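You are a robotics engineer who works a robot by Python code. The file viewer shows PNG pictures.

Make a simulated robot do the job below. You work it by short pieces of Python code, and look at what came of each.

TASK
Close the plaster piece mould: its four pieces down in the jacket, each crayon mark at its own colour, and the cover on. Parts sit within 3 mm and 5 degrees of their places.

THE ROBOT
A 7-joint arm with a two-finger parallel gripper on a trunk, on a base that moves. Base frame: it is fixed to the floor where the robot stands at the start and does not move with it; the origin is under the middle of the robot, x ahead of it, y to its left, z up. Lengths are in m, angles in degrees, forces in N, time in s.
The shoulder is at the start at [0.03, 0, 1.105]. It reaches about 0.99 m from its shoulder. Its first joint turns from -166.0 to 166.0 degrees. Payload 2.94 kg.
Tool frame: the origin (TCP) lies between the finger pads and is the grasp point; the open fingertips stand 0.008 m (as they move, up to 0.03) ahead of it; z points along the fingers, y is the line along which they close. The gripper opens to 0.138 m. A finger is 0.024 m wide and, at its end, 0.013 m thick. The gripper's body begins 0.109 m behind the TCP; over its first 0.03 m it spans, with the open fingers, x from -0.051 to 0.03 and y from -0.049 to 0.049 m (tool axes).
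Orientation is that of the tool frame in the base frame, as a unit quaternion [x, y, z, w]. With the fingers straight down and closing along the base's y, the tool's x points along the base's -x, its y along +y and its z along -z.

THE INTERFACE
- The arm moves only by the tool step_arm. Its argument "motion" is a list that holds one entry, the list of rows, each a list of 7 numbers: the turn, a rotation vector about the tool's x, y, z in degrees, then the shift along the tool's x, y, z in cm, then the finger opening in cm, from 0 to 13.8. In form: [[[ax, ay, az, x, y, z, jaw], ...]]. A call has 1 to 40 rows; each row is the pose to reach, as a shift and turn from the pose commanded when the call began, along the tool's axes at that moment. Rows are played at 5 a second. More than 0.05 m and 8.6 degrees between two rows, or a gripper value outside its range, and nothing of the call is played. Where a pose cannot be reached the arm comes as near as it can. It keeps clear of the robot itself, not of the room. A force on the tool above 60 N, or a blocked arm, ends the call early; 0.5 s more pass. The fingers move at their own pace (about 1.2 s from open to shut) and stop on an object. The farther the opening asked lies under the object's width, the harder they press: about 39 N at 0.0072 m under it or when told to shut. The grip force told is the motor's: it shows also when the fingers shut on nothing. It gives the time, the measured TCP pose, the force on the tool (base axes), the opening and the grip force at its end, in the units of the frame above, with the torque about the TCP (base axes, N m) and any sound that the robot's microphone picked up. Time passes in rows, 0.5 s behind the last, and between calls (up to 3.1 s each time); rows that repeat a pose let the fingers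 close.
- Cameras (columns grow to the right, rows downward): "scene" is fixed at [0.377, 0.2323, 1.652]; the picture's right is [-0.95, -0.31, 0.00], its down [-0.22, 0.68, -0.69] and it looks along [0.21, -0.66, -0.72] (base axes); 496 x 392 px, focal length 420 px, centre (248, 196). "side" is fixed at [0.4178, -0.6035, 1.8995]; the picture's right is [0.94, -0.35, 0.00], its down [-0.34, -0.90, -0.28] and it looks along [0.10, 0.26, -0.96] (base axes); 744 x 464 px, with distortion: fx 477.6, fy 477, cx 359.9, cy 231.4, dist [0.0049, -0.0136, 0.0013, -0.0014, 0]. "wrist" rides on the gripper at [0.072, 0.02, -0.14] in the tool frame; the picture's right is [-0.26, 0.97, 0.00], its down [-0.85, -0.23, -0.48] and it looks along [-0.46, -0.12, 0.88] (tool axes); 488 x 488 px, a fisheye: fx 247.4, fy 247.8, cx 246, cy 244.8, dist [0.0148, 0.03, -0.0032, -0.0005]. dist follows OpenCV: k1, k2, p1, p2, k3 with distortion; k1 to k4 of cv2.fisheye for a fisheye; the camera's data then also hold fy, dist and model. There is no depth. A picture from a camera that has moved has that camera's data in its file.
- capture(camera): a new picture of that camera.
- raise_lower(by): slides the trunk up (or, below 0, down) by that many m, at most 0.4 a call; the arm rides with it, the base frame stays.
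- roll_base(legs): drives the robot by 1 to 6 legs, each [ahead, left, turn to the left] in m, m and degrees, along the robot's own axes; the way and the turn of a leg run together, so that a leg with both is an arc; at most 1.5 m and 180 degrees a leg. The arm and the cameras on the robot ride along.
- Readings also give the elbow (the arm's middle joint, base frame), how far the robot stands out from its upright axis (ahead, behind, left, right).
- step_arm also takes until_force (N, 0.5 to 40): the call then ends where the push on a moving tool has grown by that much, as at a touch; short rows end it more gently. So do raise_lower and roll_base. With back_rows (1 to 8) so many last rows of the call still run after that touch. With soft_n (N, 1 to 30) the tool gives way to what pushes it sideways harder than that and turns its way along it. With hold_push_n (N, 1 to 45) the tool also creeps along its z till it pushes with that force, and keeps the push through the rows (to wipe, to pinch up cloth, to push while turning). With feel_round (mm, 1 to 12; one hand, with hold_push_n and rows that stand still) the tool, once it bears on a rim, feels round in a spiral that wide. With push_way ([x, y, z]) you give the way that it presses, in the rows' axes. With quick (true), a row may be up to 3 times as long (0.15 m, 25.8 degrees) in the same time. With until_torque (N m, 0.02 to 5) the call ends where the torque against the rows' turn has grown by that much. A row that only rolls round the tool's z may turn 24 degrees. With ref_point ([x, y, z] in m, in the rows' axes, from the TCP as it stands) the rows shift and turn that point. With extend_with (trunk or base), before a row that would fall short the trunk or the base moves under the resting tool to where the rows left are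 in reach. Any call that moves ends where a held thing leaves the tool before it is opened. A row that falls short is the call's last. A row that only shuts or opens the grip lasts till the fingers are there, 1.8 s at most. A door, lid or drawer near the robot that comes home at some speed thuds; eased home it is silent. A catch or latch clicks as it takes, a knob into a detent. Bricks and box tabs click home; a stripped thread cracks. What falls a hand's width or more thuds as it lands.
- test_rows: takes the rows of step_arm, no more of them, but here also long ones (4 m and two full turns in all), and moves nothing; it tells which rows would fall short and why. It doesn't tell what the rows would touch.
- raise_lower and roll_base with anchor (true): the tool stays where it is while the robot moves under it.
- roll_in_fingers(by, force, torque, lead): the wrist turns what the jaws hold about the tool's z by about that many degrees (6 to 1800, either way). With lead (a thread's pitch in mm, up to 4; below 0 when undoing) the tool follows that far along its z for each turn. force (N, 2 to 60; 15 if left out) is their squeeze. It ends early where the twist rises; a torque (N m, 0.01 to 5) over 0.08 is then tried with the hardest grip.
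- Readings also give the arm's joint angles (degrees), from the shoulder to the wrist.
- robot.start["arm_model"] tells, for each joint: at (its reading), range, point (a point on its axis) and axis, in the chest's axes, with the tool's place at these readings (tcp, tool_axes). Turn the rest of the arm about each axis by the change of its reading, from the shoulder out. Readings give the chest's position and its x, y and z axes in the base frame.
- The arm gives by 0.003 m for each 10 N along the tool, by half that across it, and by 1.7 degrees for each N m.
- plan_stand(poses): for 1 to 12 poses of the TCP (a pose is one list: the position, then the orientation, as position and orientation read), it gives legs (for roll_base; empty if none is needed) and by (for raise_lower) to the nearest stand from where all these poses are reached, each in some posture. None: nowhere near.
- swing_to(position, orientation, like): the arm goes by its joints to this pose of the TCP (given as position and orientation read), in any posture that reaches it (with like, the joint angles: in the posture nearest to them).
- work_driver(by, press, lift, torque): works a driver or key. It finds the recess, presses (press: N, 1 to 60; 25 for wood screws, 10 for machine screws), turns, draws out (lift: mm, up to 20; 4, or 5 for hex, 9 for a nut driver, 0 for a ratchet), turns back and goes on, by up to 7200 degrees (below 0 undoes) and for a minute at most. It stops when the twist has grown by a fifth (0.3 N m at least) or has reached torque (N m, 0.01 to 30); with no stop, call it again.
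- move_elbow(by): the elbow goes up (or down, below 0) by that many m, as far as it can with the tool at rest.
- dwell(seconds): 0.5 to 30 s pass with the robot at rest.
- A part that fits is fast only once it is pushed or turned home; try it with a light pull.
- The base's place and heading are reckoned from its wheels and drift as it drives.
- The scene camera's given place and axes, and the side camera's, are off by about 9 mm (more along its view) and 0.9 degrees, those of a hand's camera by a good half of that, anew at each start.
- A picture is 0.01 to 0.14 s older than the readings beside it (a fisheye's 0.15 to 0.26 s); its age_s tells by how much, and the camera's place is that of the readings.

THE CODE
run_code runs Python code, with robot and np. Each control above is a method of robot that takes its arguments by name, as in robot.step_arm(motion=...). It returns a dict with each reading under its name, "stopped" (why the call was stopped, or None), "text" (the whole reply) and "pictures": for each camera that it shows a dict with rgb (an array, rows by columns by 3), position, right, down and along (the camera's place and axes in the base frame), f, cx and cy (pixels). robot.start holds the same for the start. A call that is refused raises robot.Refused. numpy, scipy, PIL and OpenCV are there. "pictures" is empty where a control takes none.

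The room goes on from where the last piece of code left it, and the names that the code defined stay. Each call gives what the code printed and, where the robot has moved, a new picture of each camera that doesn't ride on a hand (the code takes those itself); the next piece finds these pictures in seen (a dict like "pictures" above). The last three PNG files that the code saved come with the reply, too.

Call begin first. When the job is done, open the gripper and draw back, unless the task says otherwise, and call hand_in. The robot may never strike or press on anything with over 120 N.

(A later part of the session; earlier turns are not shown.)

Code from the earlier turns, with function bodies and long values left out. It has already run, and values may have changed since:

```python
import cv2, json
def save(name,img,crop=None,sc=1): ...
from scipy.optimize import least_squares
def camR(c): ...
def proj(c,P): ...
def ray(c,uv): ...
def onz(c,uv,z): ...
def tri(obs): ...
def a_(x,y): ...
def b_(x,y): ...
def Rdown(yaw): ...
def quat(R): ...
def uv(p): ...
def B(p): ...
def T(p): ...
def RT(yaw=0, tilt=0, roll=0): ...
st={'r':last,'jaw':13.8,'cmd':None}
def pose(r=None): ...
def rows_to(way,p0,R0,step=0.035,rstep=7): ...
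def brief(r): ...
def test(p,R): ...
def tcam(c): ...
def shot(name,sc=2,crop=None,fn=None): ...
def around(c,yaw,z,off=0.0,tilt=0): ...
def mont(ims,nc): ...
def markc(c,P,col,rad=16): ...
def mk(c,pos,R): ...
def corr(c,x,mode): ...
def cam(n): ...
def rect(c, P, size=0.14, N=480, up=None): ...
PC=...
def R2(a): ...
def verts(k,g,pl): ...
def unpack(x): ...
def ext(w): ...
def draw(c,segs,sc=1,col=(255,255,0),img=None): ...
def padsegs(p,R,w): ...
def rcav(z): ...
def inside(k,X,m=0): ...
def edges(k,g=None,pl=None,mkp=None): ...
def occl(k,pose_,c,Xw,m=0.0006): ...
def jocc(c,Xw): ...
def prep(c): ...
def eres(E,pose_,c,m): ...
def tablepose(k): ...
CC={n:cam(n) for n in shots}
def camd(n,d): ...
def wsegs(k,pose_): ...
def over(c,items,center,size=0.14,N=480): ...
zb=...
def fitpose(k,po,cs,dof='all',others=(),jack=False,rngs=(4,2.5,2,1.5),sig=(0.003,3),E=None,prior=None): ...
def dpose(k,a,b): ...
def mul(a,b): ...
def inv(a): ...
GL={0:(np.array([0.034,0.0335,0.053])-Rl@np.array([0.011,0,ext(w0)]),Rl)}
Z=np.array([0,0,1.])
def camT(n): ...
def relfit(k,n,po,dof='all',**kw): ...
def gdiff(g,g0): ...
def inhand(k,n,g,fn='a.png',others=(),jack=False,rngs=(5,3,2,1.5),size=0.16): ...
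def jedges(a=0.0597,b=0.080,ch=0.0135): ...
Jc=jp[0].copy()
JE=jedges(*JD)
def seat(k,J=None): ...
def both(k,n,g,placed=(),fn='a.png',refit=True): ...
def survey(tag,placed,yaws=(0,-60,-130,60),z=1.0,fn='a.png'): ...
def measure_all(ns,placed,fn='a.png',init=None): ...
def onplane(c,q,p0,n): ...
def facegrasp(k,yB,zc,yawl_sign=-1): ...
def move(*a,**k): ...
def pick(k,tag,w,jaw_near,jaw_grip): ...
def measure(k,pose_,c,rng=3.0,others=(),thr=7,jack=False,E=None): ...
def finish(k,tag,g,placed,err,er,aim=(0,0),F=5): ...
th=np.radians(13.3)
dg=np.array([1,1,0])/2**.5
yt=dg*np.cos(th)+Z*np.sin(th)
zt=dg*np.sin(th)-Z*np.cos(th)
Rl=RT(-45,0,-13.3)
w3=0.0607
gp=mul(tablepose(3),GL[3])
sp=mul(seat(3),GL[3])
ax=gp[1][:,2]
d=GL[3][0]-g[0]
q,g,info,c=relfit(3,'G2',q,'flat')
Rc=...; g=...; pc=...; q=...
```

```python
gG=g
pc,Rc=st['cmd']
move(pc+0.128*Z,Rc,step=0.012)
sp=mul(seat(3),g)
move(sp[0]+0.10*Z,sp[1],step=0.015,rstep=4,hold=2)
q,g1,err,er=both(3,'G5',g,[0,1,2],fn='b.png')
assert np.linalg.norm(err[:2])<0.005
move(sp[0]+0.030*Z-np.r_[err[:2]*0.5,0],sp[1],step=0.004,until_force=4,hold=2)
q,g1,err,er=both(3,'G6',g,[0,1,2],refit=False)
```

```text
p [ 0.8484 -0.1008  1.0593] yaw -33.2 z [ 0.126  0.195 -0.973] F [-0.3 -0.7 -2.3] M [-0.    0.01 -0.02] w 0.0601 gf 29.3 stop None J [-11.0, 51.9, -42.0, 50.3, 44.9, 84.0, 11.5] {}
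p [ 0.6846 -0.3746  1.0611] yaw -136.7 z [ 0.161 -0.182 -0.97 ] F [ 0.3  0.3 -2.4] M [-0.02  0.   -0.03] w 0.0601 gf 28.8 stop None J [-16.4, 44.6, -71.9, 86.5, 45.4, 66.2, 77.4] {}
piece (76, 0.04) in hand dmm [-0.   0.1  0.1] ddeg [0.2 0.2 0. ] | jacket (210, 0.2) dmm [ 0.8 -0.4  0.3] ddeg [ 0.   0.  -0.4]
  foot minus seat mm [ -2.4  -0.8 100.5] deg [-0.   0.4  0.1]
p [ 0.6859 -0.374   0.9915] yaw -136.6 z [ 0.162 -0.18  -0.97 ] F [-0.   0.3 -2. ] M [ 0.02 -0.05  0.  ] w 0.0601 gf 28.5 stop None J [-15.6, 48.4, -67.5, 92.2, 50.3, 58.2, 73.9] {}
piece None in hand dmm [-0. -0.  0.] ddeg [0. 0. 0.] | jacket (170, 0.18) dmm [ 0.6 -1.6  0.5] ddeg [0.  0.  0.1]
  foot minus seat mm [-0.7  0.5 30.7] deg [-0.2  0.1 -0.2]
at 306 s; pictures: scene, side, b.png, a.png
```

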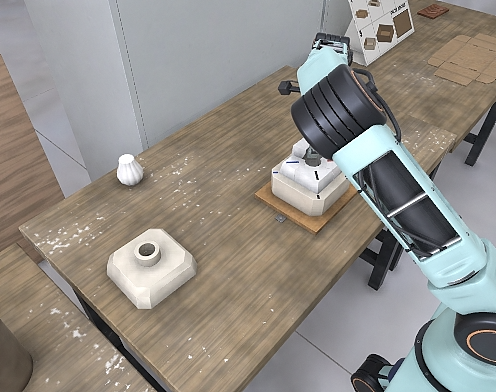

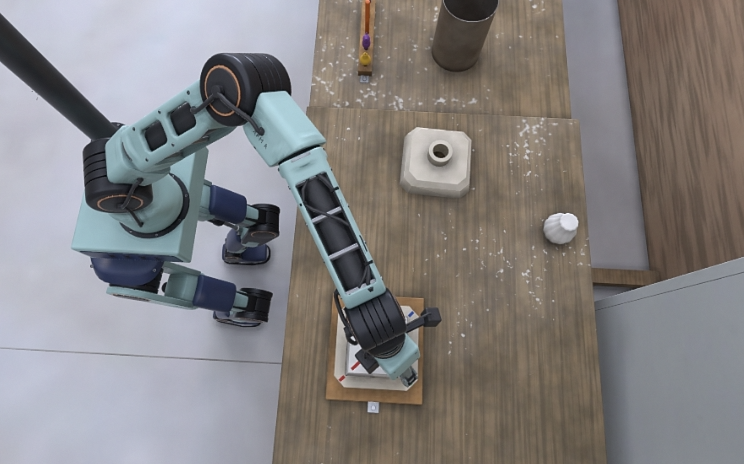

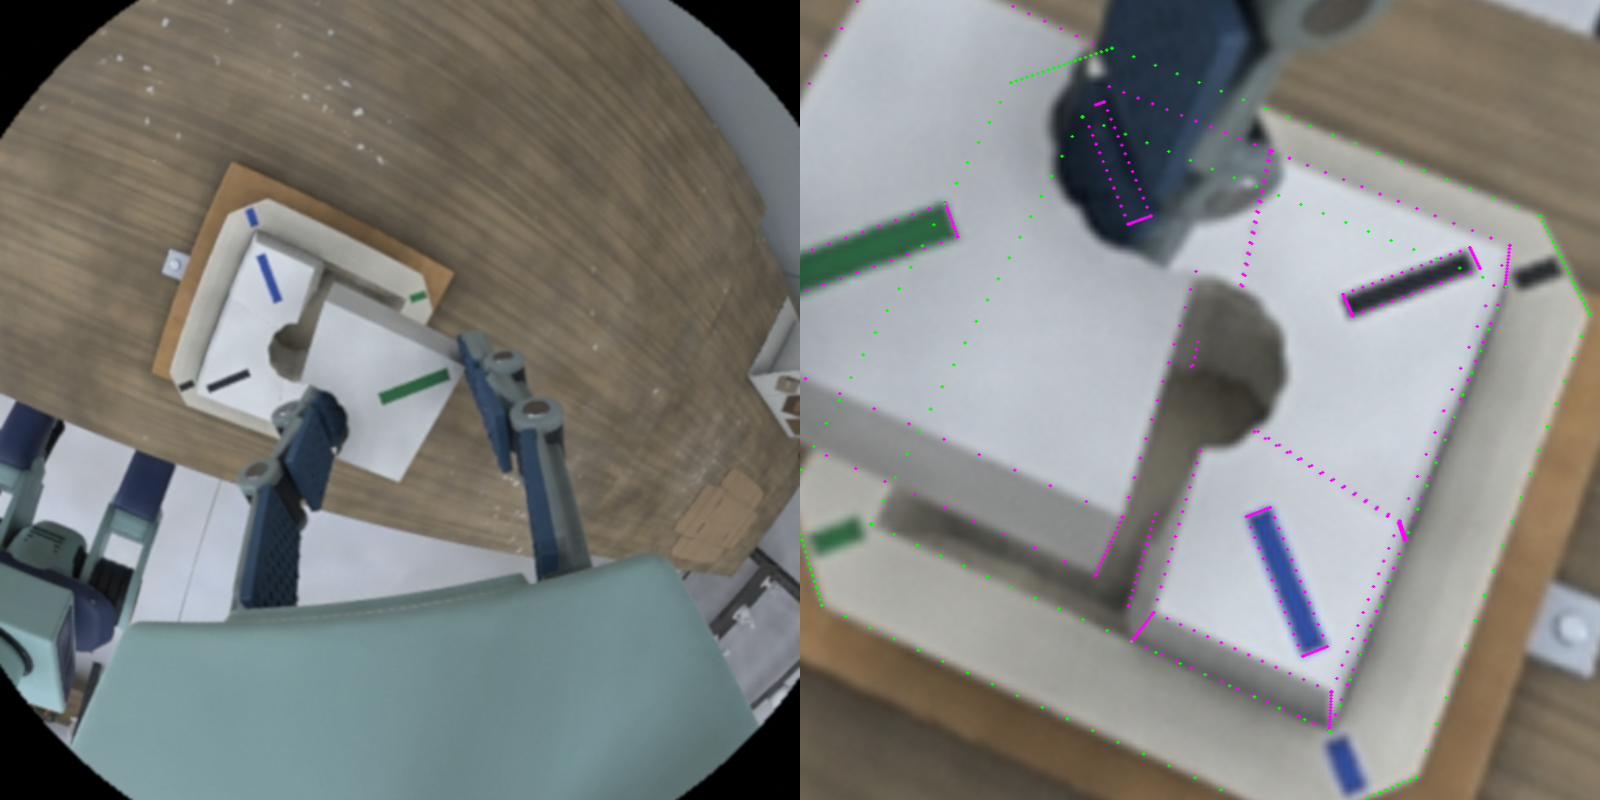

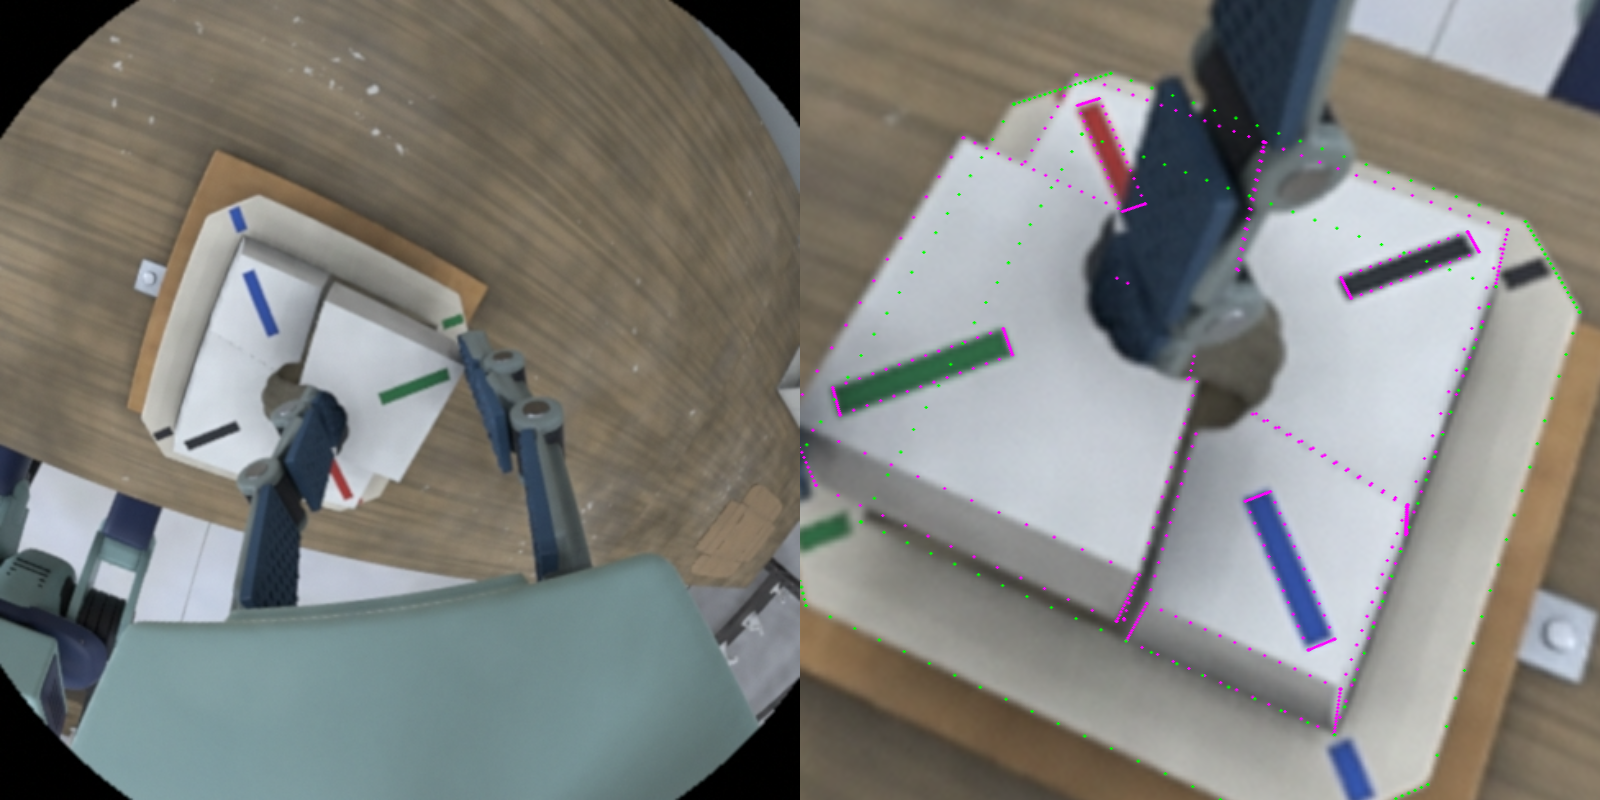

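```python
q,g1,err,er=finish(3,'G',g,[0,1,2],err,er,aim=(0.0,0.0),F=6)
```

```text
p [ 0.6857 -0.373   0.9698] yaw -136.6 z [ 0.162 -0.18  -0.97 ] F [-0.3 -0.3 -2.6] M [-0.02 -0.04  0.  ] w 0.0601 gf 29.1 stop None J [-15.2, 50.0, -66.4, 93.3, 52.4, 56.4, 72.6] {}
piece None in hand dmm [-0. -0.  0.] ddeg [0. 0. 0.] | jacket (193, 0.19) dmm [-0.7 -0.5 -0.3] ddeg [ 0.   0.  -0.1]
  foot minus seat mm [0.5 0.5 9.8] deg [-0.2  0.1 -0.1]
p [ 0.6857 -0.374   0.9683] yaw -136.7 z [ 0.164 -0.18  -0.97 ] F [ 1.1  0.5 -2.5] M [-0.    0.03  0.02] w 0.0601 gf 29.0 stop None J [-14.9, 50.1, -66.1, 93.4, 52.6, 56.1, 72.3] {}
p [ 0.6859 -0.3731  0.96  ] yaw -136.6 z [ 0.165 -0.181 -0.97 ] F [-0.1 -0.5  0.8] M [-0.09 -0.07  0.02] w 0.0601 gf 28.7 stop stopped in row 17: the force on the tool changed by as much as was asked; the commanded pose now lies on the row's line, as far along as the tool got J [-14.8, 50.4, -65.3, 94.1, 53.2, 54.9, 71.9] {}
   !!  ['time: 314.0', 'position: [0.4785, -0.617, 0.96]'] err [-0.0014  0.0005  0.0054]
piece None in hand dmm [ 0. -0.  0.] ddeg [0. 0. 0.] | jacket (209, 0.26) dmm [ 0.3 -0.3  0.2] ddeg [0.  0.  0.1]
  foot minus seat mm [-0.2  0.1 -0.5] deg [-0.2 -0.1 -0.2]
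at 314 s; pictures: scene, side, a.png
```

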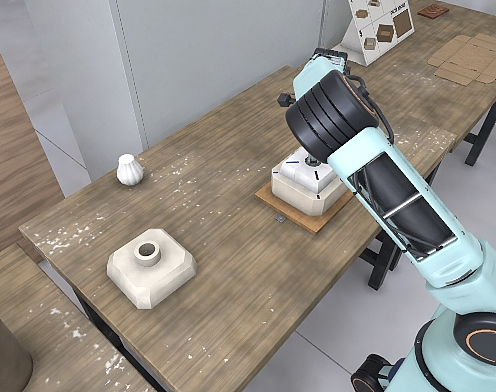

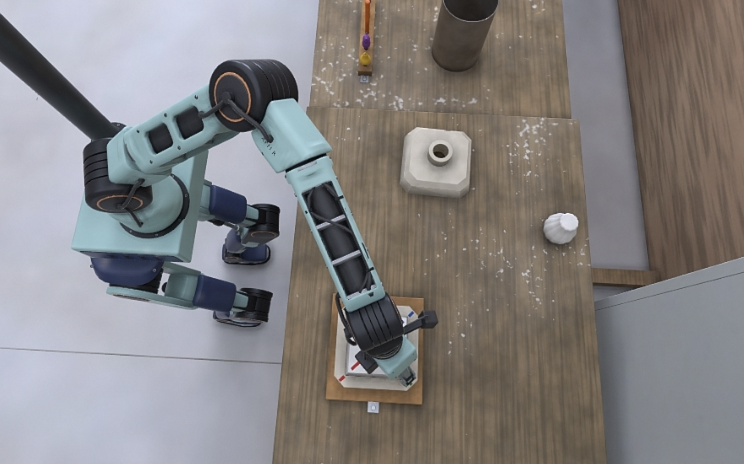

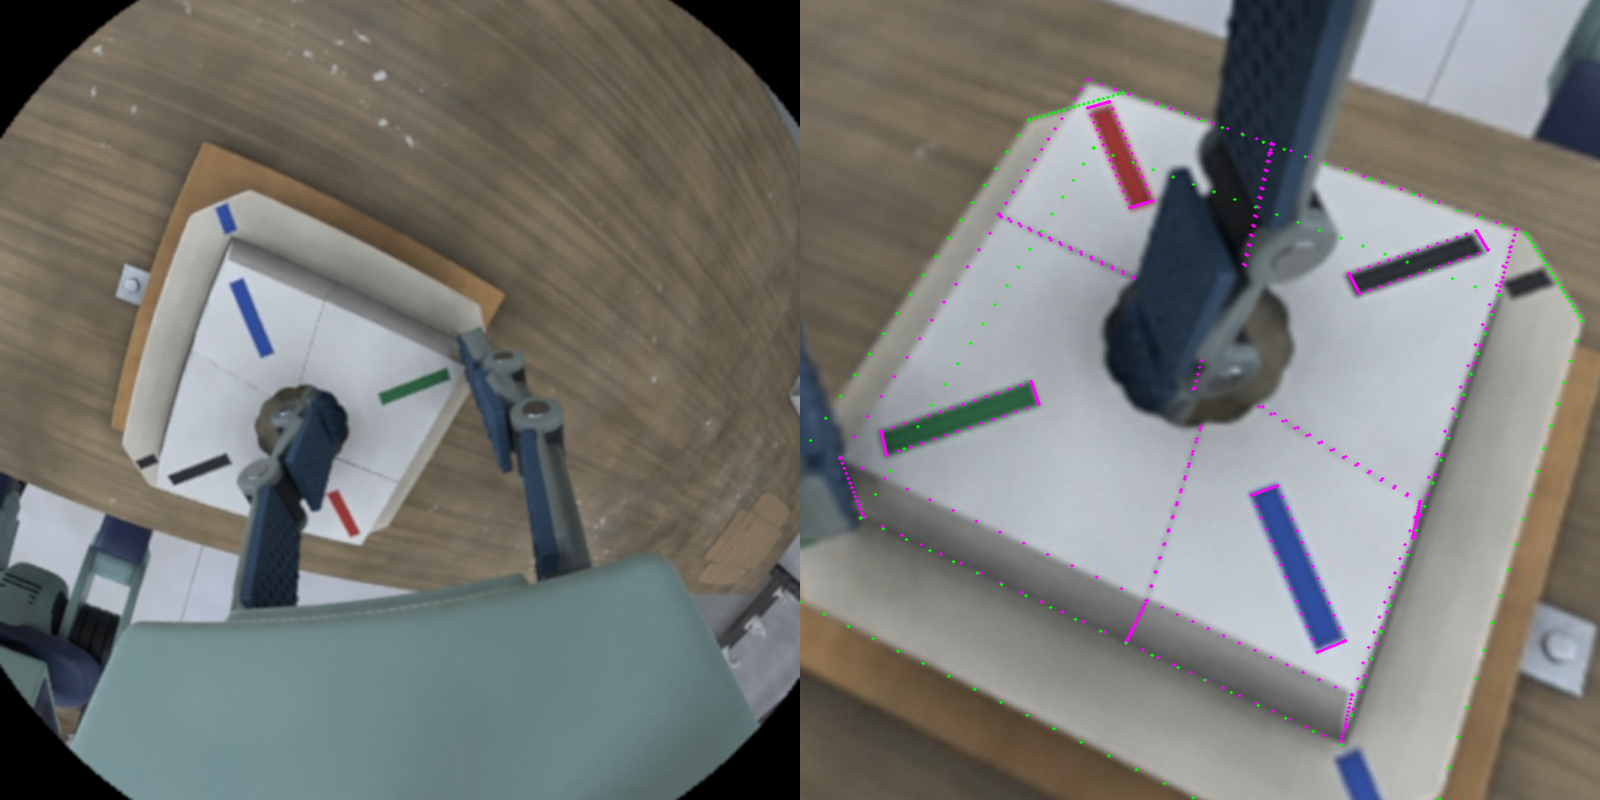

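```python
move(jaw=6.9,hold=3,usecmd=False)
pc,Rc=st['cmd']
move(pc-0.05*Rc[:,2],Rc,step=0.003,until_force=3)
assert st['cmd'] is not None
move(st['cmd'][0]+0.02*Z,Rc)
ns=[]
for i,(y,tl,off) in enumerate([(-135,5,0.0),(-90,30,-0.03),(-40,5,0),(0,30,-0.03),(45,5,0),(90,30,-0.03)]):
    p,R=around(Jc,y,1.01,off,tl)
    move(p,R,jaw=13.0,hold=2,quiet=True); shot('SD%d'%i); ns.append('SD%d'%i)
move([0.655,-0.28,1.03],RT(20))
res=measure_all(ns,[0,1,2,3],fn=None)
save('a.png',mont([rect(cam(n),Jc+[0,0,0.01],0.2,600)['rgb'] for n in ns],3))
```

```text
p [ 0.6859 -0.3732  0.96  ] yaw -136.6 z [ 0.165 -0.181 -0.97 ] F [0.1 0.8 0. ] M [-0.01 -0.04  0.03] w 0.0694 gf 0.2 stop None J [-14.8, 50.4, -65.3, 94.1, 53.2, 54.9, 71.9] {}
p [ 0.6768 -0.3652  1.0087] yaw -136.6 z [ 0.165 -0.181 -0.97 ] F [0.3 0.  0.6] M [-0.01  0.04 -0.03] w 0.0692 gf 0.0 stop None J [-18.0, 46.1, -69.4, 93.8, 48.6, 58.8, 74.4] {}
p [ 0.6783 -0.365   1.0272] yaw -136.6 z [ 0.165 -0.181 -0.97 ] F [ 0.3 -1.2 -0.5] M [ 0.02 -0.04  0.01] w 0.0692 gf 0.1 stop None J [-18.6, 44.9, -70.7, 92.3, 46.9, 61.0, 75.7] {}
p [ 0.6546 -0.2821  1.0295] yaw 20.0 z [ 0.004  0.001 -1.   ] F [-0.5  0.4 -0.4] M [ 0.03 -0.03  0.01] w 0.1301 gf 0.0 stop None J [0.0, 28.2, -31.0, 90.2, 15.7, 65.8, -54.9] {}
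blue (276, 0.25) dmm [ 0.4 -0.1 -0.9] ddeg [ 0.7 -0.7  0. ]  local [ 0.4 -0.  -0.9]
black (358, 0.12) dmm [ 0.4 -0.7 -0.8] ddeg [-0.   0.5 -0.4]  local [-0.7 -0.4 -0.8]
red (346, 0.11) dmm [-0.3  0.1 -1.1] ddeg [-0.3  0.9 -0.1]  local [ 0.3 -0.1 -1.1]
green (258, 0.15) dmm [-0.4  0.6 -0.8] ddeg [-0.1 -0.3 -0.1]  local [-0.6 -0.4 -0.8]
at 334 s; pictures: scene, side, a.png
```

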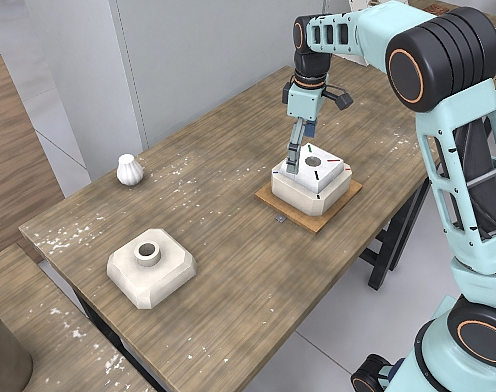

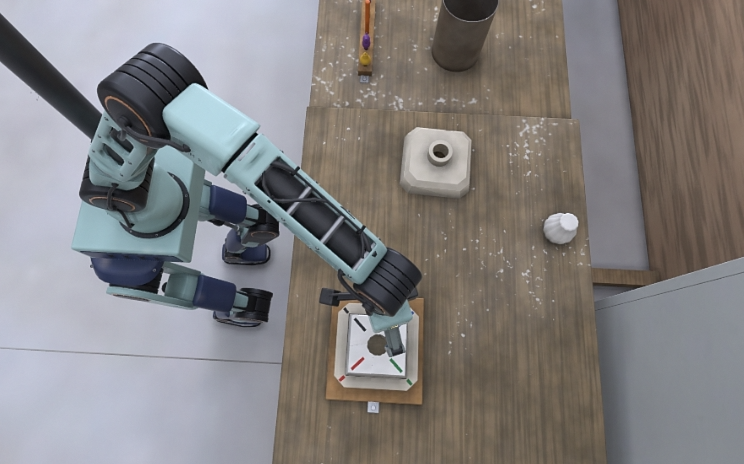

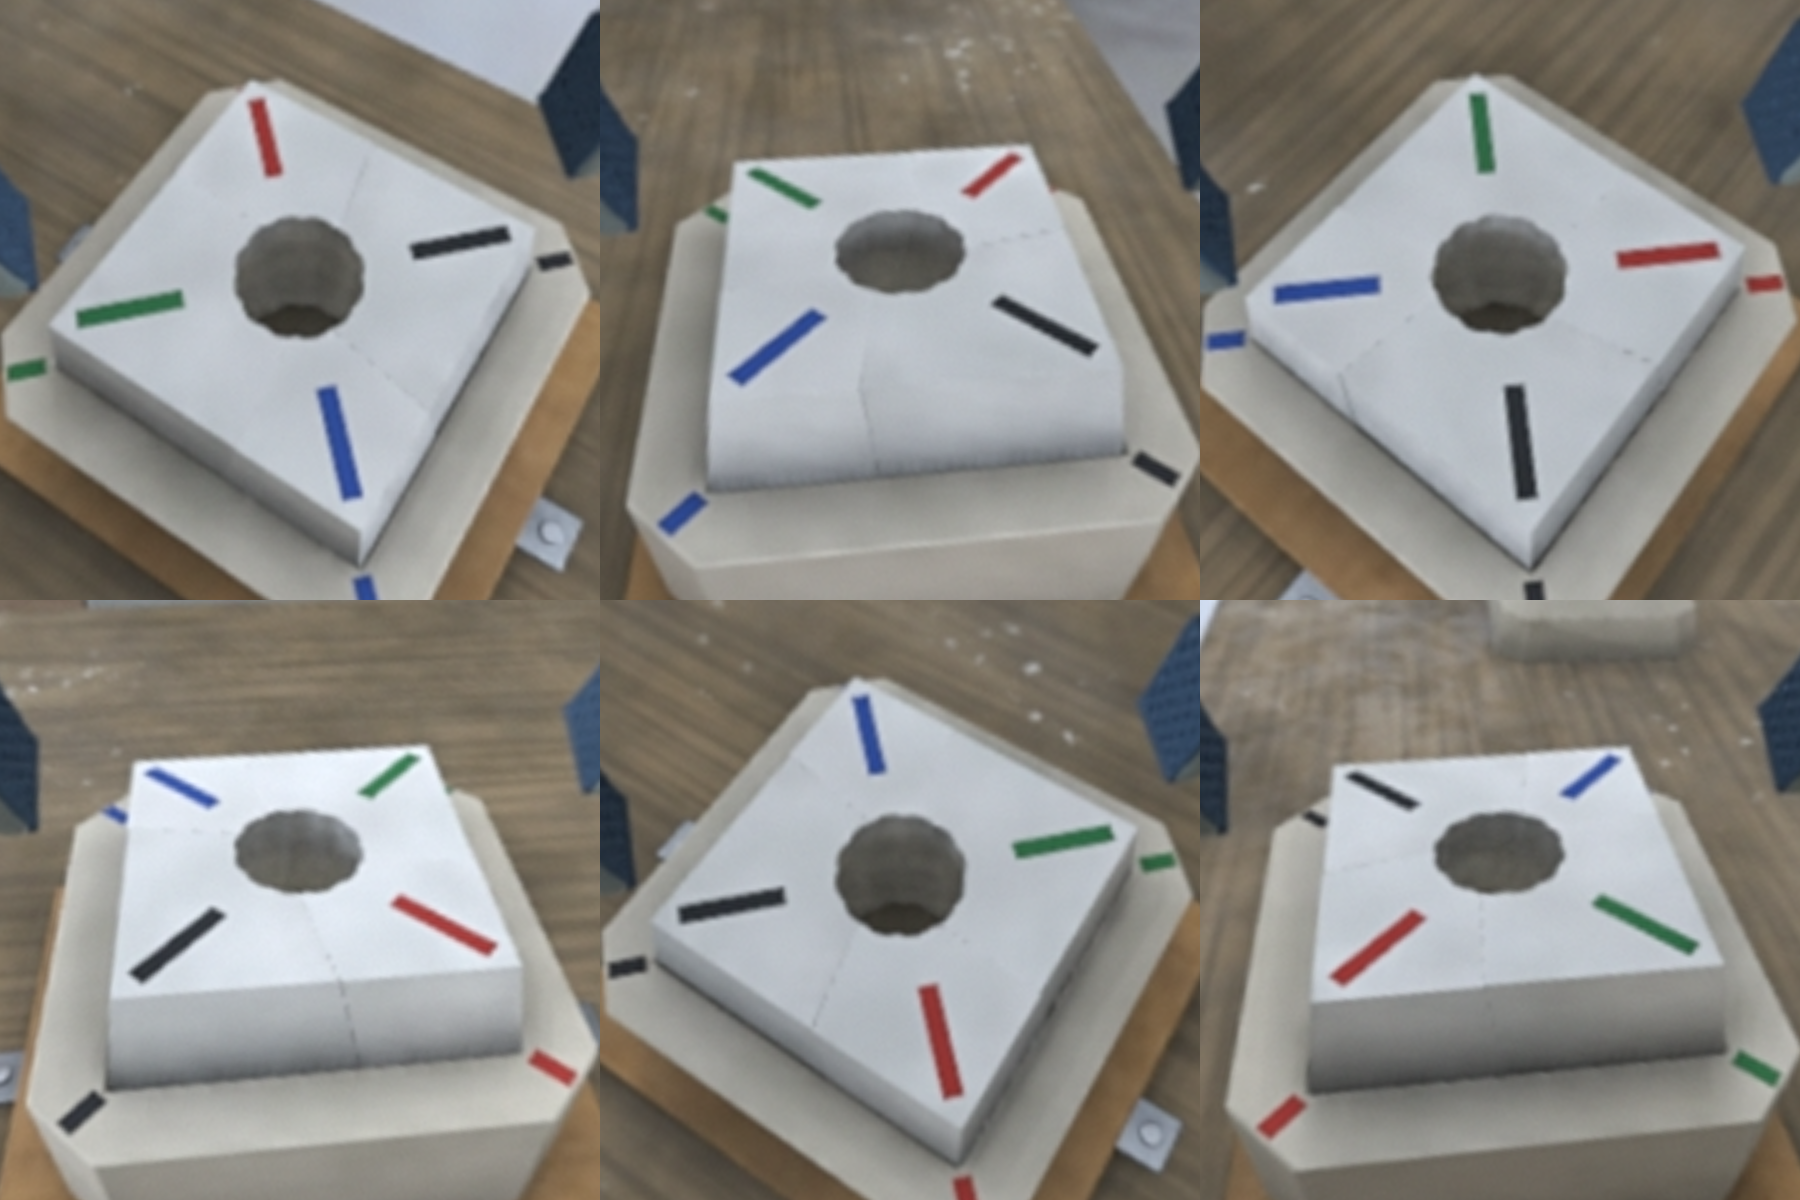

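```python
CV=np.array([0.779,0.098,0.885]); ns=[]
move([0.72,-0.02,1.03],RT(30))
for i,(y,tl,off) in enumerate([(95,15,0.0),(45,10,0.0),(0,15,0),(0,0,0.05),(-45,10,0),(-90,12,0),(-135,0,0.0),(-170,0,-0.0)]):
    p,R=around(CV,y,0.97,off,tl)
    t=test(p,R)
    if 'every row' not in t: print(i,t); continue
    move(p,R,jaw=13.0,hold=2); shot('C%d'%i); ns.append('C%d'%i)
move([0.76,0.08,1.0],RT(-85))
move([0.76,0.08,1.0],RT(0))
save('a.png',mont([rect(cam(n),CV-[0,0,0.01],0.24,480)['rgb'] for n in ns],4))
```

```text
p [ 0.7189 -0.0192  1.0298] yaw 30.3 z [-0.004  0.003 -1.   ] F [-0.2  0.2  0.2] M [ 0.02 -0.    0.  ] w 0.1301 gf 0.0 stop None J [-24.3, 31.7, -25.7, 83.4, 14.3, 68.4, -34.1] {}
p [0.7777 0.0986 0.9717] yaw 95.1 z [-0.028  0.263 -0.964] F [-0.3 -0.8 -0.2] M [ 0.01 -0.03  0.01] w 0.1301 gf 0.1 stop None J [-11.6, 45.1, -2.2, 68.3, 18.4, 66.7, -92.8] {}
p [0.778  0.0986 0.9722] yaw 44.8 z [ 0.127  0.125 -0.984] F [ 0.4 -0.2 -0.1] M [-0.02 -0.02  0.01] w 0.1301 gf 0.1 stop None J [-25.9, 40.3, -17.6, 77.8, 20.3, 56.1, -42.8] {}
p [0.7777 0.0976 0.9714] yaw 0.1 z [ 0.26   0.006 -0.966] F [-0.4  0.1  0.3] M [ 0.04 -0.01  0.01] w 0.1301 gf 0.0 stop None J [-41.0, 39.7, -33.3, 85.2, 22.9, 47.1, 2.6] {}
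p [0.8277 0.0976 0.973 ] yaw -0.1 z [-0.001  0.004 -1.   ] F [-0.3  0.1  0.8] M [-0.03 -0.03  0.03] w 0.1301 gf 0.1 stop None J [-26.1, 59.5, -28.8, 43.9, 25.0, 80.8, 5.9] {}
p [0.7777 0.0978 0.9725] yaw -44.7 z [ 0.125 -0.112 -0.986] F [-0.1  0.2 -0.3] M [ 0.    0.   -0.02] w 0.1301 gf 0.0 stop None J [-44.9, 49.6, -43.6, 72.1, 26.4, 64.0, 48.1] {}
p [0.7784 0.0977 0.971 ] yaw -89.8 z [-0.003 -0.205 -0.979] F [ 0.2  0.3 -0.3] M [ 0.01 -0.03  0.  ] w 0.1301 gf 0.1 stop None J [-44.1, 59.3, -51.0, 58.0, 30.9, 79.9, 93.3] {}
p [0.7767 0.0967 0.9714] yaw -134.8 z [ 0.001  0.006 -1.   ] F [0.2 0.3 0.2] M [ 0.02 -0.   -0.01] w 0.1301 gf 0.0 stop None J [-43.2, 57.0, -55.0, 65.0, 44.9, 78.1, 128.0] {}
p [0.7773 0.0968 0.9716] yaw -170.0 z [ 0.005  0.004 -1.   ] F [-0.2 -0.5  0.3] M [-0.03  0.03 -0.01] w 0.1301 gf 0.0 stop None J [-45.1, 59.5, -60.8, 64.7, 49.9, 80.4, 161.4] {}
p [0.7579 0.0792 1.0025] yaw -84.6 z [-0.002  0.008 -1.   ] F [ 0.5 -0.2 -1.1] M [ 0.   -0.03 -0.03] w 0.1301 gf 0.0 stop None J [-41.3, 48.4, -47.5, 69.9, 35.2, 75.8, 79.7] {}
p [0.7577 0.0797 1.0014] yaw 0.2 z [ 0.001  0.006 -1.   ] F [ 0.7 -0.   0.4] M [-0.01 -0.01 -0.01] w 0.1301 gf 0.0 stop None J [-34.0, 44.2, -32.4, 69.9, 23.4, 72.2, 1.2] {}
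at 358 s; pictures: scene, side, a.png
```

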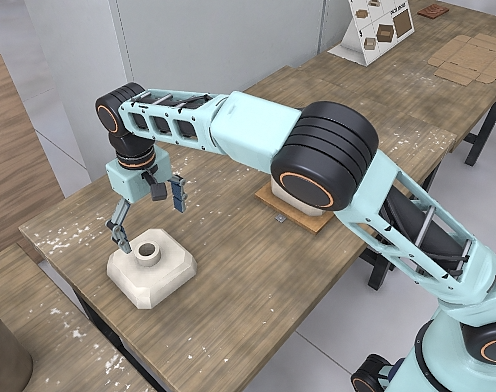

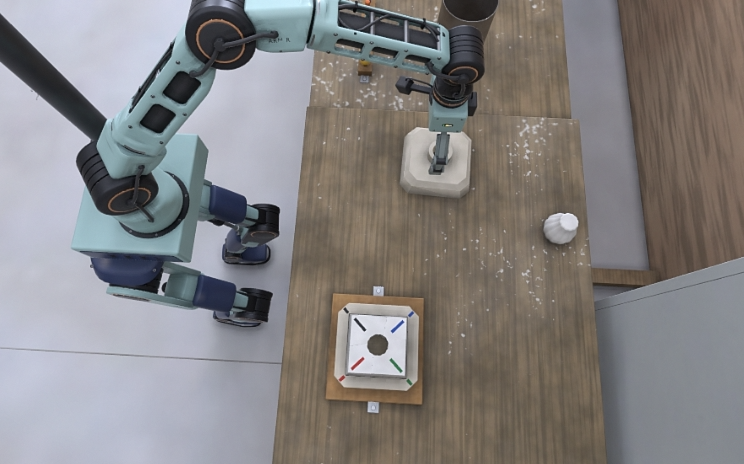

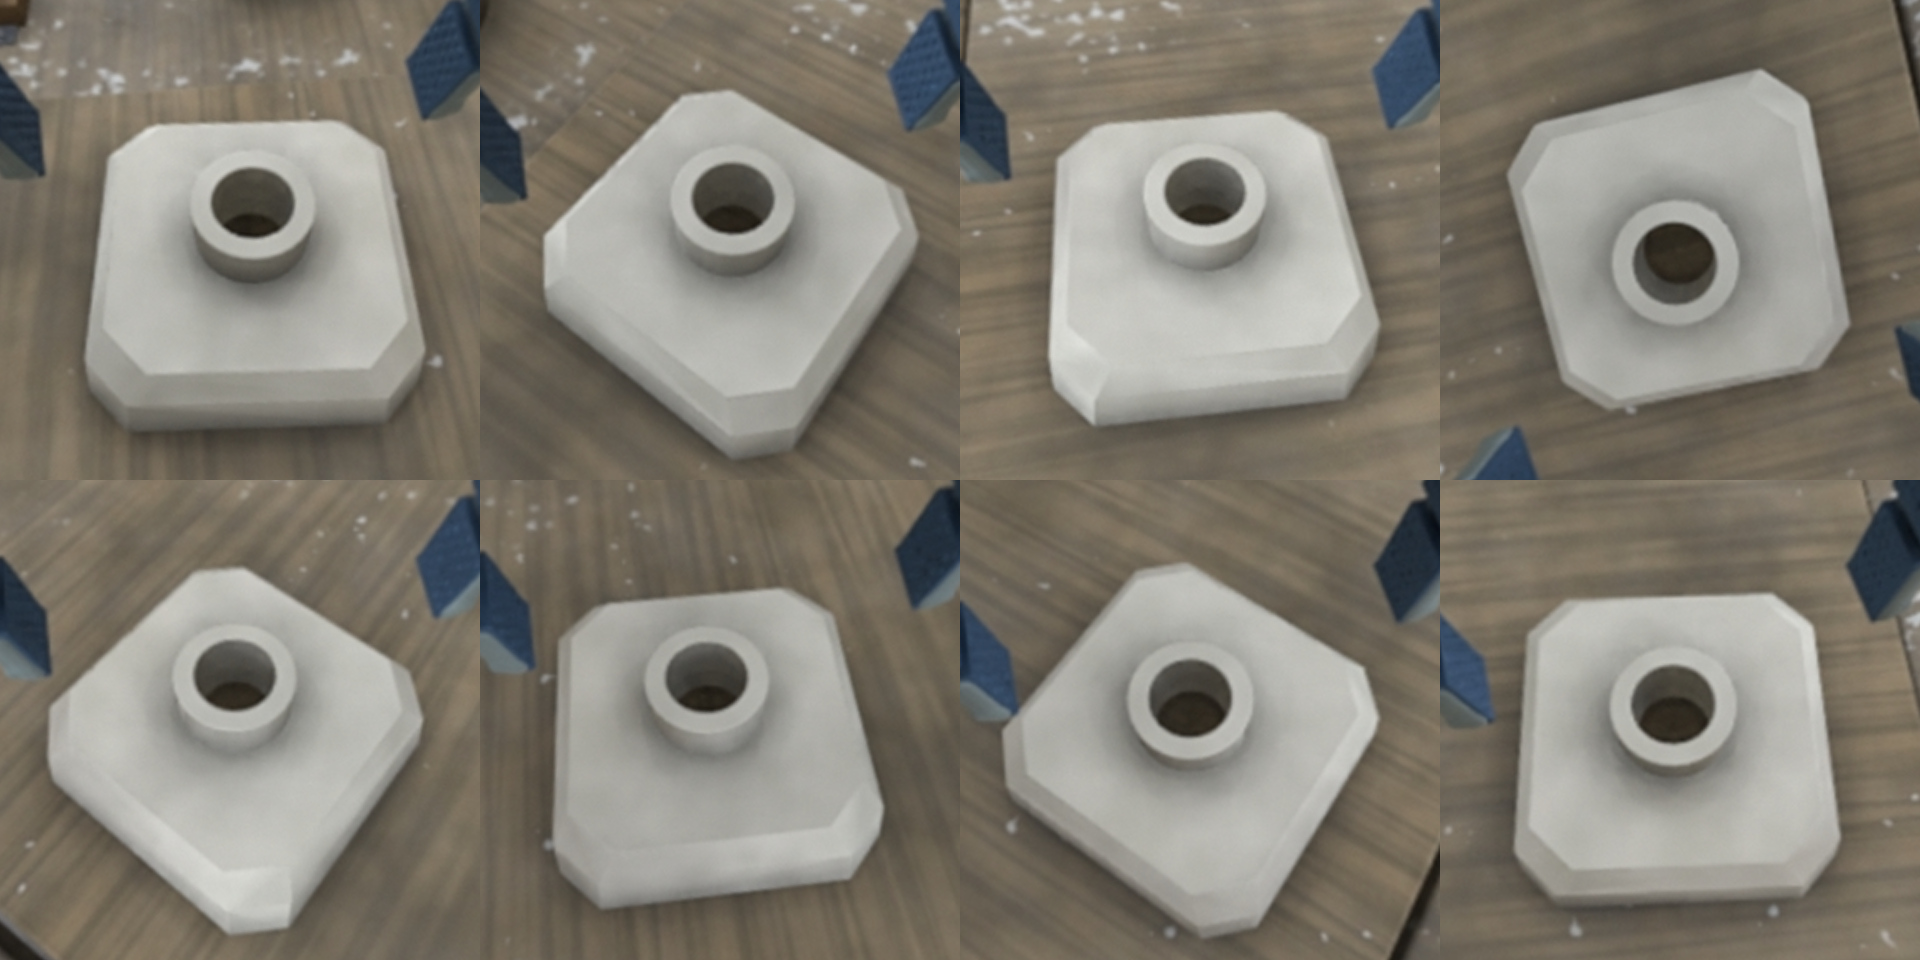

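```python
def cverts(d):
    b,ch,h1,b2,ch2,h2=d[:6]; out={}
    for k in range(4):
        R=R2(90*k)
        for nm,(bb,cc,z) in dict(b=(b,ch,0),m=(b,ch,h1),t=(b2,ch2,h2)).items():
            out[nm,k,0]=R@np.array([bb,bb-cc,z]); out[nm,k,1]=R@np.array([bb-cc,bb,z])
    return out
CO=[('C0',('b',2,1),(130,430)),('C0',('b',3,0),(387,421)),('C0',('t',2,1),(145,373)),('C0',('t',3,0),(372,368)),('C0',('t',2,0),(103,330)),('C0',('t',3,1),(407,323)),('C0',('m',2,0),(86,358)),('C0',('m',3,1),(424,350)),
('C1',('t',2,0),(726,396)),('C1',('t',2,1),(793,389)),('C1',('m',2,0),(731,433)),('C1',('m',2,1),(799,427)),('C1',('b',2,0),(734,458)),('C1',('b',2,1),(796,449)),
('C2',('b',1,1),(1096,425)),('C2',('b',2,0),(1346,398)),('C2',('m',2,1),(1380,322)),('C2',('t',2,0),(1327,343)),
('C0','s',(252,203)),('C1','s',(732,197)),('C2','s',(1204,192)),('C3','s',(1675,262)),('C4','s',(234,675)),('C5','s',(706,677)),('C6','s',(1190,697)),('C7','s',(1672,704))]
RC={n:rect(cam(n),CV-[0,0,0.01],0.24,480) for n in ns}
def f(x):
    v=cverts(x[3:9]); v['s']=np.array([0,0,x[9]])
    return np.concatenate([proj(RC[n],R2(x[2])@v[k]+[x[0],x[1],zb])[0]-(np.array(q)%480-.5) for n,k,q in CO])
so=least_squares(f,[0.779,0.098,0,0.082,0.02,0.03,0.07,0.018,0.048,0.076],x_scale='jac'); print(so.x,np.sqrt((so.fun**2).mean()))
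cx=so.x[:3].copy(); CD=np.r_[so.x[3:10],0.026,0.017]
def cedges(d,cl):
    # visible edges for a camera at cl (cover frame)
    v=cverts(d); E=[]; ids=[]
    ring=[(k,j) for k in range(4) for j in (0,1)]
    for i in range(8):
        a,b=ring[i],ring[(i+1)%8]
        pb,qb,pm,qm,pt,qt=v[('b',)+a],v[('b',)+b],v[('m',)+a],v[('m',)+b],v[('t',)+a],v[('t',)+b]
        n1=np.cross(qb-pb,pm-pb); n2=np.cross(qm-pm,pt-pm)
        f1=n1@(cl-pb)/np.linalg.norm(n1)>0.02; f2=n2@(cl-pm)/np.linalg.norm(n2)>0.03; h2=n2@(cl-pm)/np.linalg.norm(n2)<0
        E+=[(pb,qb),(pm,qm),(pt,qt)]; ids+=[f1,f2,f2 or h2]
    for r_ in d[7:9]:
        for i in range(24):
            a0,a1=i*np.pi/12,(i+1)*np.pi/12
            E.append((np.array([r_*np.cos(a0),r_*np.sin(a0),d[6]]),np.array([r_*np.cos(a1),r_*np.sin(a1),d[6]]))); ids.append(True)
    return E,np.array(ids)
def cmeas(d,po,c,rng):
    E,vis=cedges(d,(c['position']-po[0])@po[1]); m=measure(None,po,c,rng,thr=5,E=E)
    return m[vis[m[:,0].astype(int)]]
for n in ns: CC[n]=prep(cam(n))
dj=np.zeros((len(ns),3))
for rng in (3,2,1.5):
    po=(np.array([cx[0],cx[1],zb]),R2(cx[2])); ms=[cmeas(CD,po,camd(n,d),rng) for n,d in zip(ns,dj)]
    def f(x):
        E,_=cedges(x[3:12],np.array([0,0,1.])); D=x[12:].reshape(-1,3)
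        return np.concatenate([eres(E,(np.array([x[0],x[1],zb]),R2(x[2])),camd(n,d),m) for n,m,d in zip(ns,ms,D)]+[D.ravel()/0.0005])
    so=least_squares(f,np.r_[cx,CD,dj.ravel()],loss='soft_l1',f_scale=0.4,x_scale='jac',max_nfev=10)
    cx=so.x[:3]; CD=so.x[3:12]; dj=so.x[12:].reshape(-1,3); print(cx,CD,np.median(abs(so.fun)),len(so.fun))
cpose=(np.array([cx[0],cx[1],zb]),R2(cx[2]))
def cover_over(c,po,size=0.24,N=600,J=None):
    rc=rect(c,po[0]+0.03*Z,size,N); img=rc['rgb'].copy(); E,vis=cedges(CD,(c['position']-po[0])@po[1])
    for (a,b),v_ in zip(E,vis):
        if v_:
            for qq in proj(rc,np.linspace(a,b,max(2,int(np.linalg.norm(b-a)/0.005)))@po[1].T+po[0]): cv2.circle(img,tuple(np.round(qq*16).astype(int).tolist()),14,(255,0,255),-1,cv2.LINE_AA,4)
    if J is not None:
        for a,b in JE[1::3]+JE[2::3]:
            for qq in proj(rc,np.linspace(a,b,12)@J[1].T+J[0]): cv2.circle(img,tuple(np.round(qq*16).astype(int).tolist()),14,(0,255,0),-1,cv2.LINE_AA,4)
    return img
save('a.png',mont([cover_over(camd(n,dj[ns.index(n)]),cpose) for n in ('C0','C1','C4')],3))
```

```text
[ 0.784   0.0959 -3.3546  0.0796  0.0212  0.0307  0.0661  0.0195  0.0464  0.0728] 4.996520623904996
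[ 0.7836  0.0957 -3.7265] [0.0782 0.0204 0.0307 0.0644 0.0194 0.0539 0.0779 0.0264 0.0175] 0.37665409293845564 2342
[ 0.7836  0.0959 -3.8384] [0.0773 0.02   0.0309 0.0633 0.019  0.0561 0.0807 0.026  0.0172] 0.3032672326664672 2363
[ 0.7836  0.0958 -3.8197] [0.0778 0.02   0.0293 0.0636 0.0192 0.0552 0.0799 0.026  0.0173] 0.295337602732995 2285
at 358 s; pictures: a.png
```

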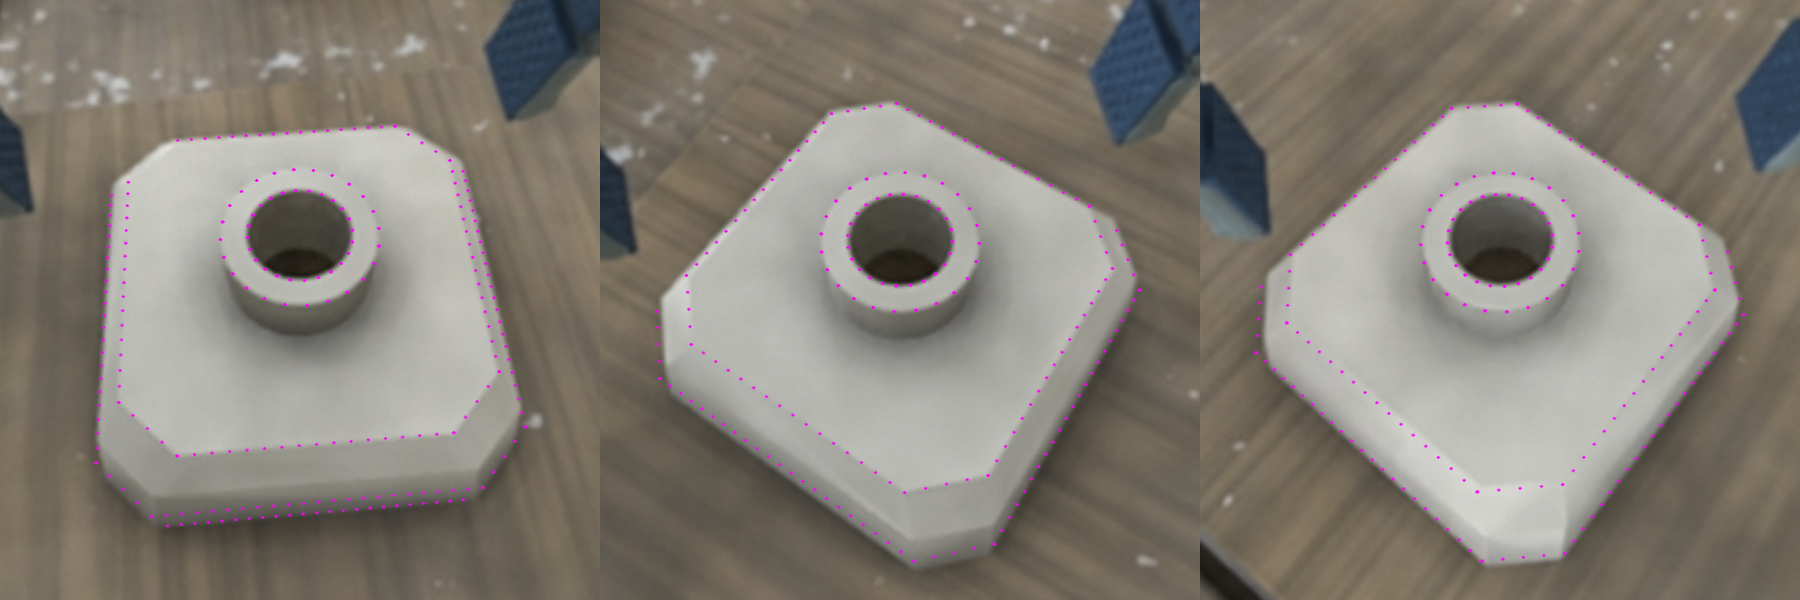

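```python
def cverts(d):
    b,ch,h1,b2,ch2,h2=d[:6]; bm,chm=d[9:11]; out={}
    for k in range(4):
        R=R2(90*k)
        for nm,(bb,cc,z) in dict(b=(b,ch,0),m=(bm,chm,h1),t=(b2,ch2,h2)).items():
            out[nm,k,0]=R@np.array([bb,bb-cc,z]); out[nm,k,1]=R@np.array([bb-cc,bb,z])
    return out
def f(x):
    v=cverts(x[3:]); v['s']=np.array([0,0,x[9]])
    return np.concatenate([proj(RC[n],R2(x[2])@v[k]+[x[0],x[1],zb])[0]-(np.array(q)%480-.5) for n,k,q in CO]+[(x[10:12]-[.026,.017])*1000])
so=least_squares(f,[0.779,0.098,0,0.082,0.02,0.03,0.07,0.018,0.048,0.076,.026,.017,0.076,0.02],x_scale='jac',loss='soft_l1'); print(so.x,np.sqrt((so.fun**2).mean())); print(so.fun.round(1))
cx=so.x[:3].copy(); CD=so.x[3:].copy(); dj=np.zeros((len(ns),3))
for rng in (2.5,2,1.5,1.5):
    po=(np.array([cx[0],cx[1],zb]),R2(cx[2])); ms=[cmeas(CD,po,camd(n,d),rng) for n,d in zip(ns,dj)]
    def f(x):
        E,_=cedges(x[3:14],np.array([0,0,1.])); D=x[14:].reshape(-1,3)
        return np.concatenate([eres(E,(np.array([x[0],x[1],zb]),R2(x[2])),camd(n,d),m) for n,m,d in zip(ns,ms,D)]+[D.ravel()/0.0003])
    so=least_squares(f,np.r_[cx,CD,dj.ravel()],loss='soft_l1',f_scale=0.4,x_scale='jac',max_nfev=10)
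    cx=so.x[:3]; CD=so.x[3:14]; dj=so.x[14:].reshape(-1,3); print(cx,CD,np.median(abs(so.fun)),len(so.fun))
print(dj*1000)
cpose=(np.array([cx[0],cx[1],zb]),R2(cx[2]))
save('a.png',mont([cover_over(camd(n,dj[ns.index(n)]),cpose) for n in ('C0','C1','C4')],3))
```

```text
[ 0.7839  0.0954 -3.6033  0.0818  0.0201  0.0337  0.066   0.0197  0.047   0.073   0.026   0.017   0.0758  0.0201] 1.8926881769582977
[-1.   1.4 -3.6  0.6  1.3  2.8 -2.9 -0.4 -0.2  1.2  0.1 -2.5 -0.1  3.6  0.1 -0.6  0.6  2.7 -0.4 -0.5 -0.5  2.9 -3.3 -1.5 -2.2  0.6 -6.1  0.2 -0.9
 -0.5 -1.3 -1.9 -0.1 -0.8  1.7 -1.9 -0.1  0.1 -0.8  0.5 -0.1 -3.8 -1.7  2.5  0.2 -1.4  1.8  1.4 -1.1  2.9  3.1  0.5  0.   0. ]
[ 0.7837  0.0951 -3.78  ] [0.0818 0.02   0.0328 0.0655 0.0195 0.0477 0.0734 0.0269 0.0178 0.0763 0.0202] 0.170398021329798 2652
[ 0.7837  0.0951 -3.791 ] [0.0818 0.02   0.0327 0.0656 0.0196 0.0474 0.0733 0.0269 0.0178 0.0763 0.0201] 0.16085300028294483 2713
[ 0.7837  0.0951 -3.7875] [0.0818 0.02   0.0328 0.0656 0.0197 0.0474 0.0732 0.0269 0.0178 0.0763 0.0201] 0.1586790307143397 2714
[ 0.7837  0.0951 -3.7883] [0.0818 0.02   0.0328 0.0656 0.0197 0.0473 0.0732 0.0269 0.0178 0.0763 0.0201] 0.15658496125684335 2705
[[-0.5538  0.0033 -1.2552]
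 [-0.4693  0.4764 -0.0465]
 [ 0.4343 -0.0013  1.5527]
 [ 0.1483 -1.1388 -0.2675]
 [ 0.4126 -0.7834  0.0846]
 [-0.6625  0.5484  0.2655]
 [ 0.6359 -0.4268  0.1773]
 [-0.1378  0.6286 -0.0319]]
at 358 s; pictures: a.png
```

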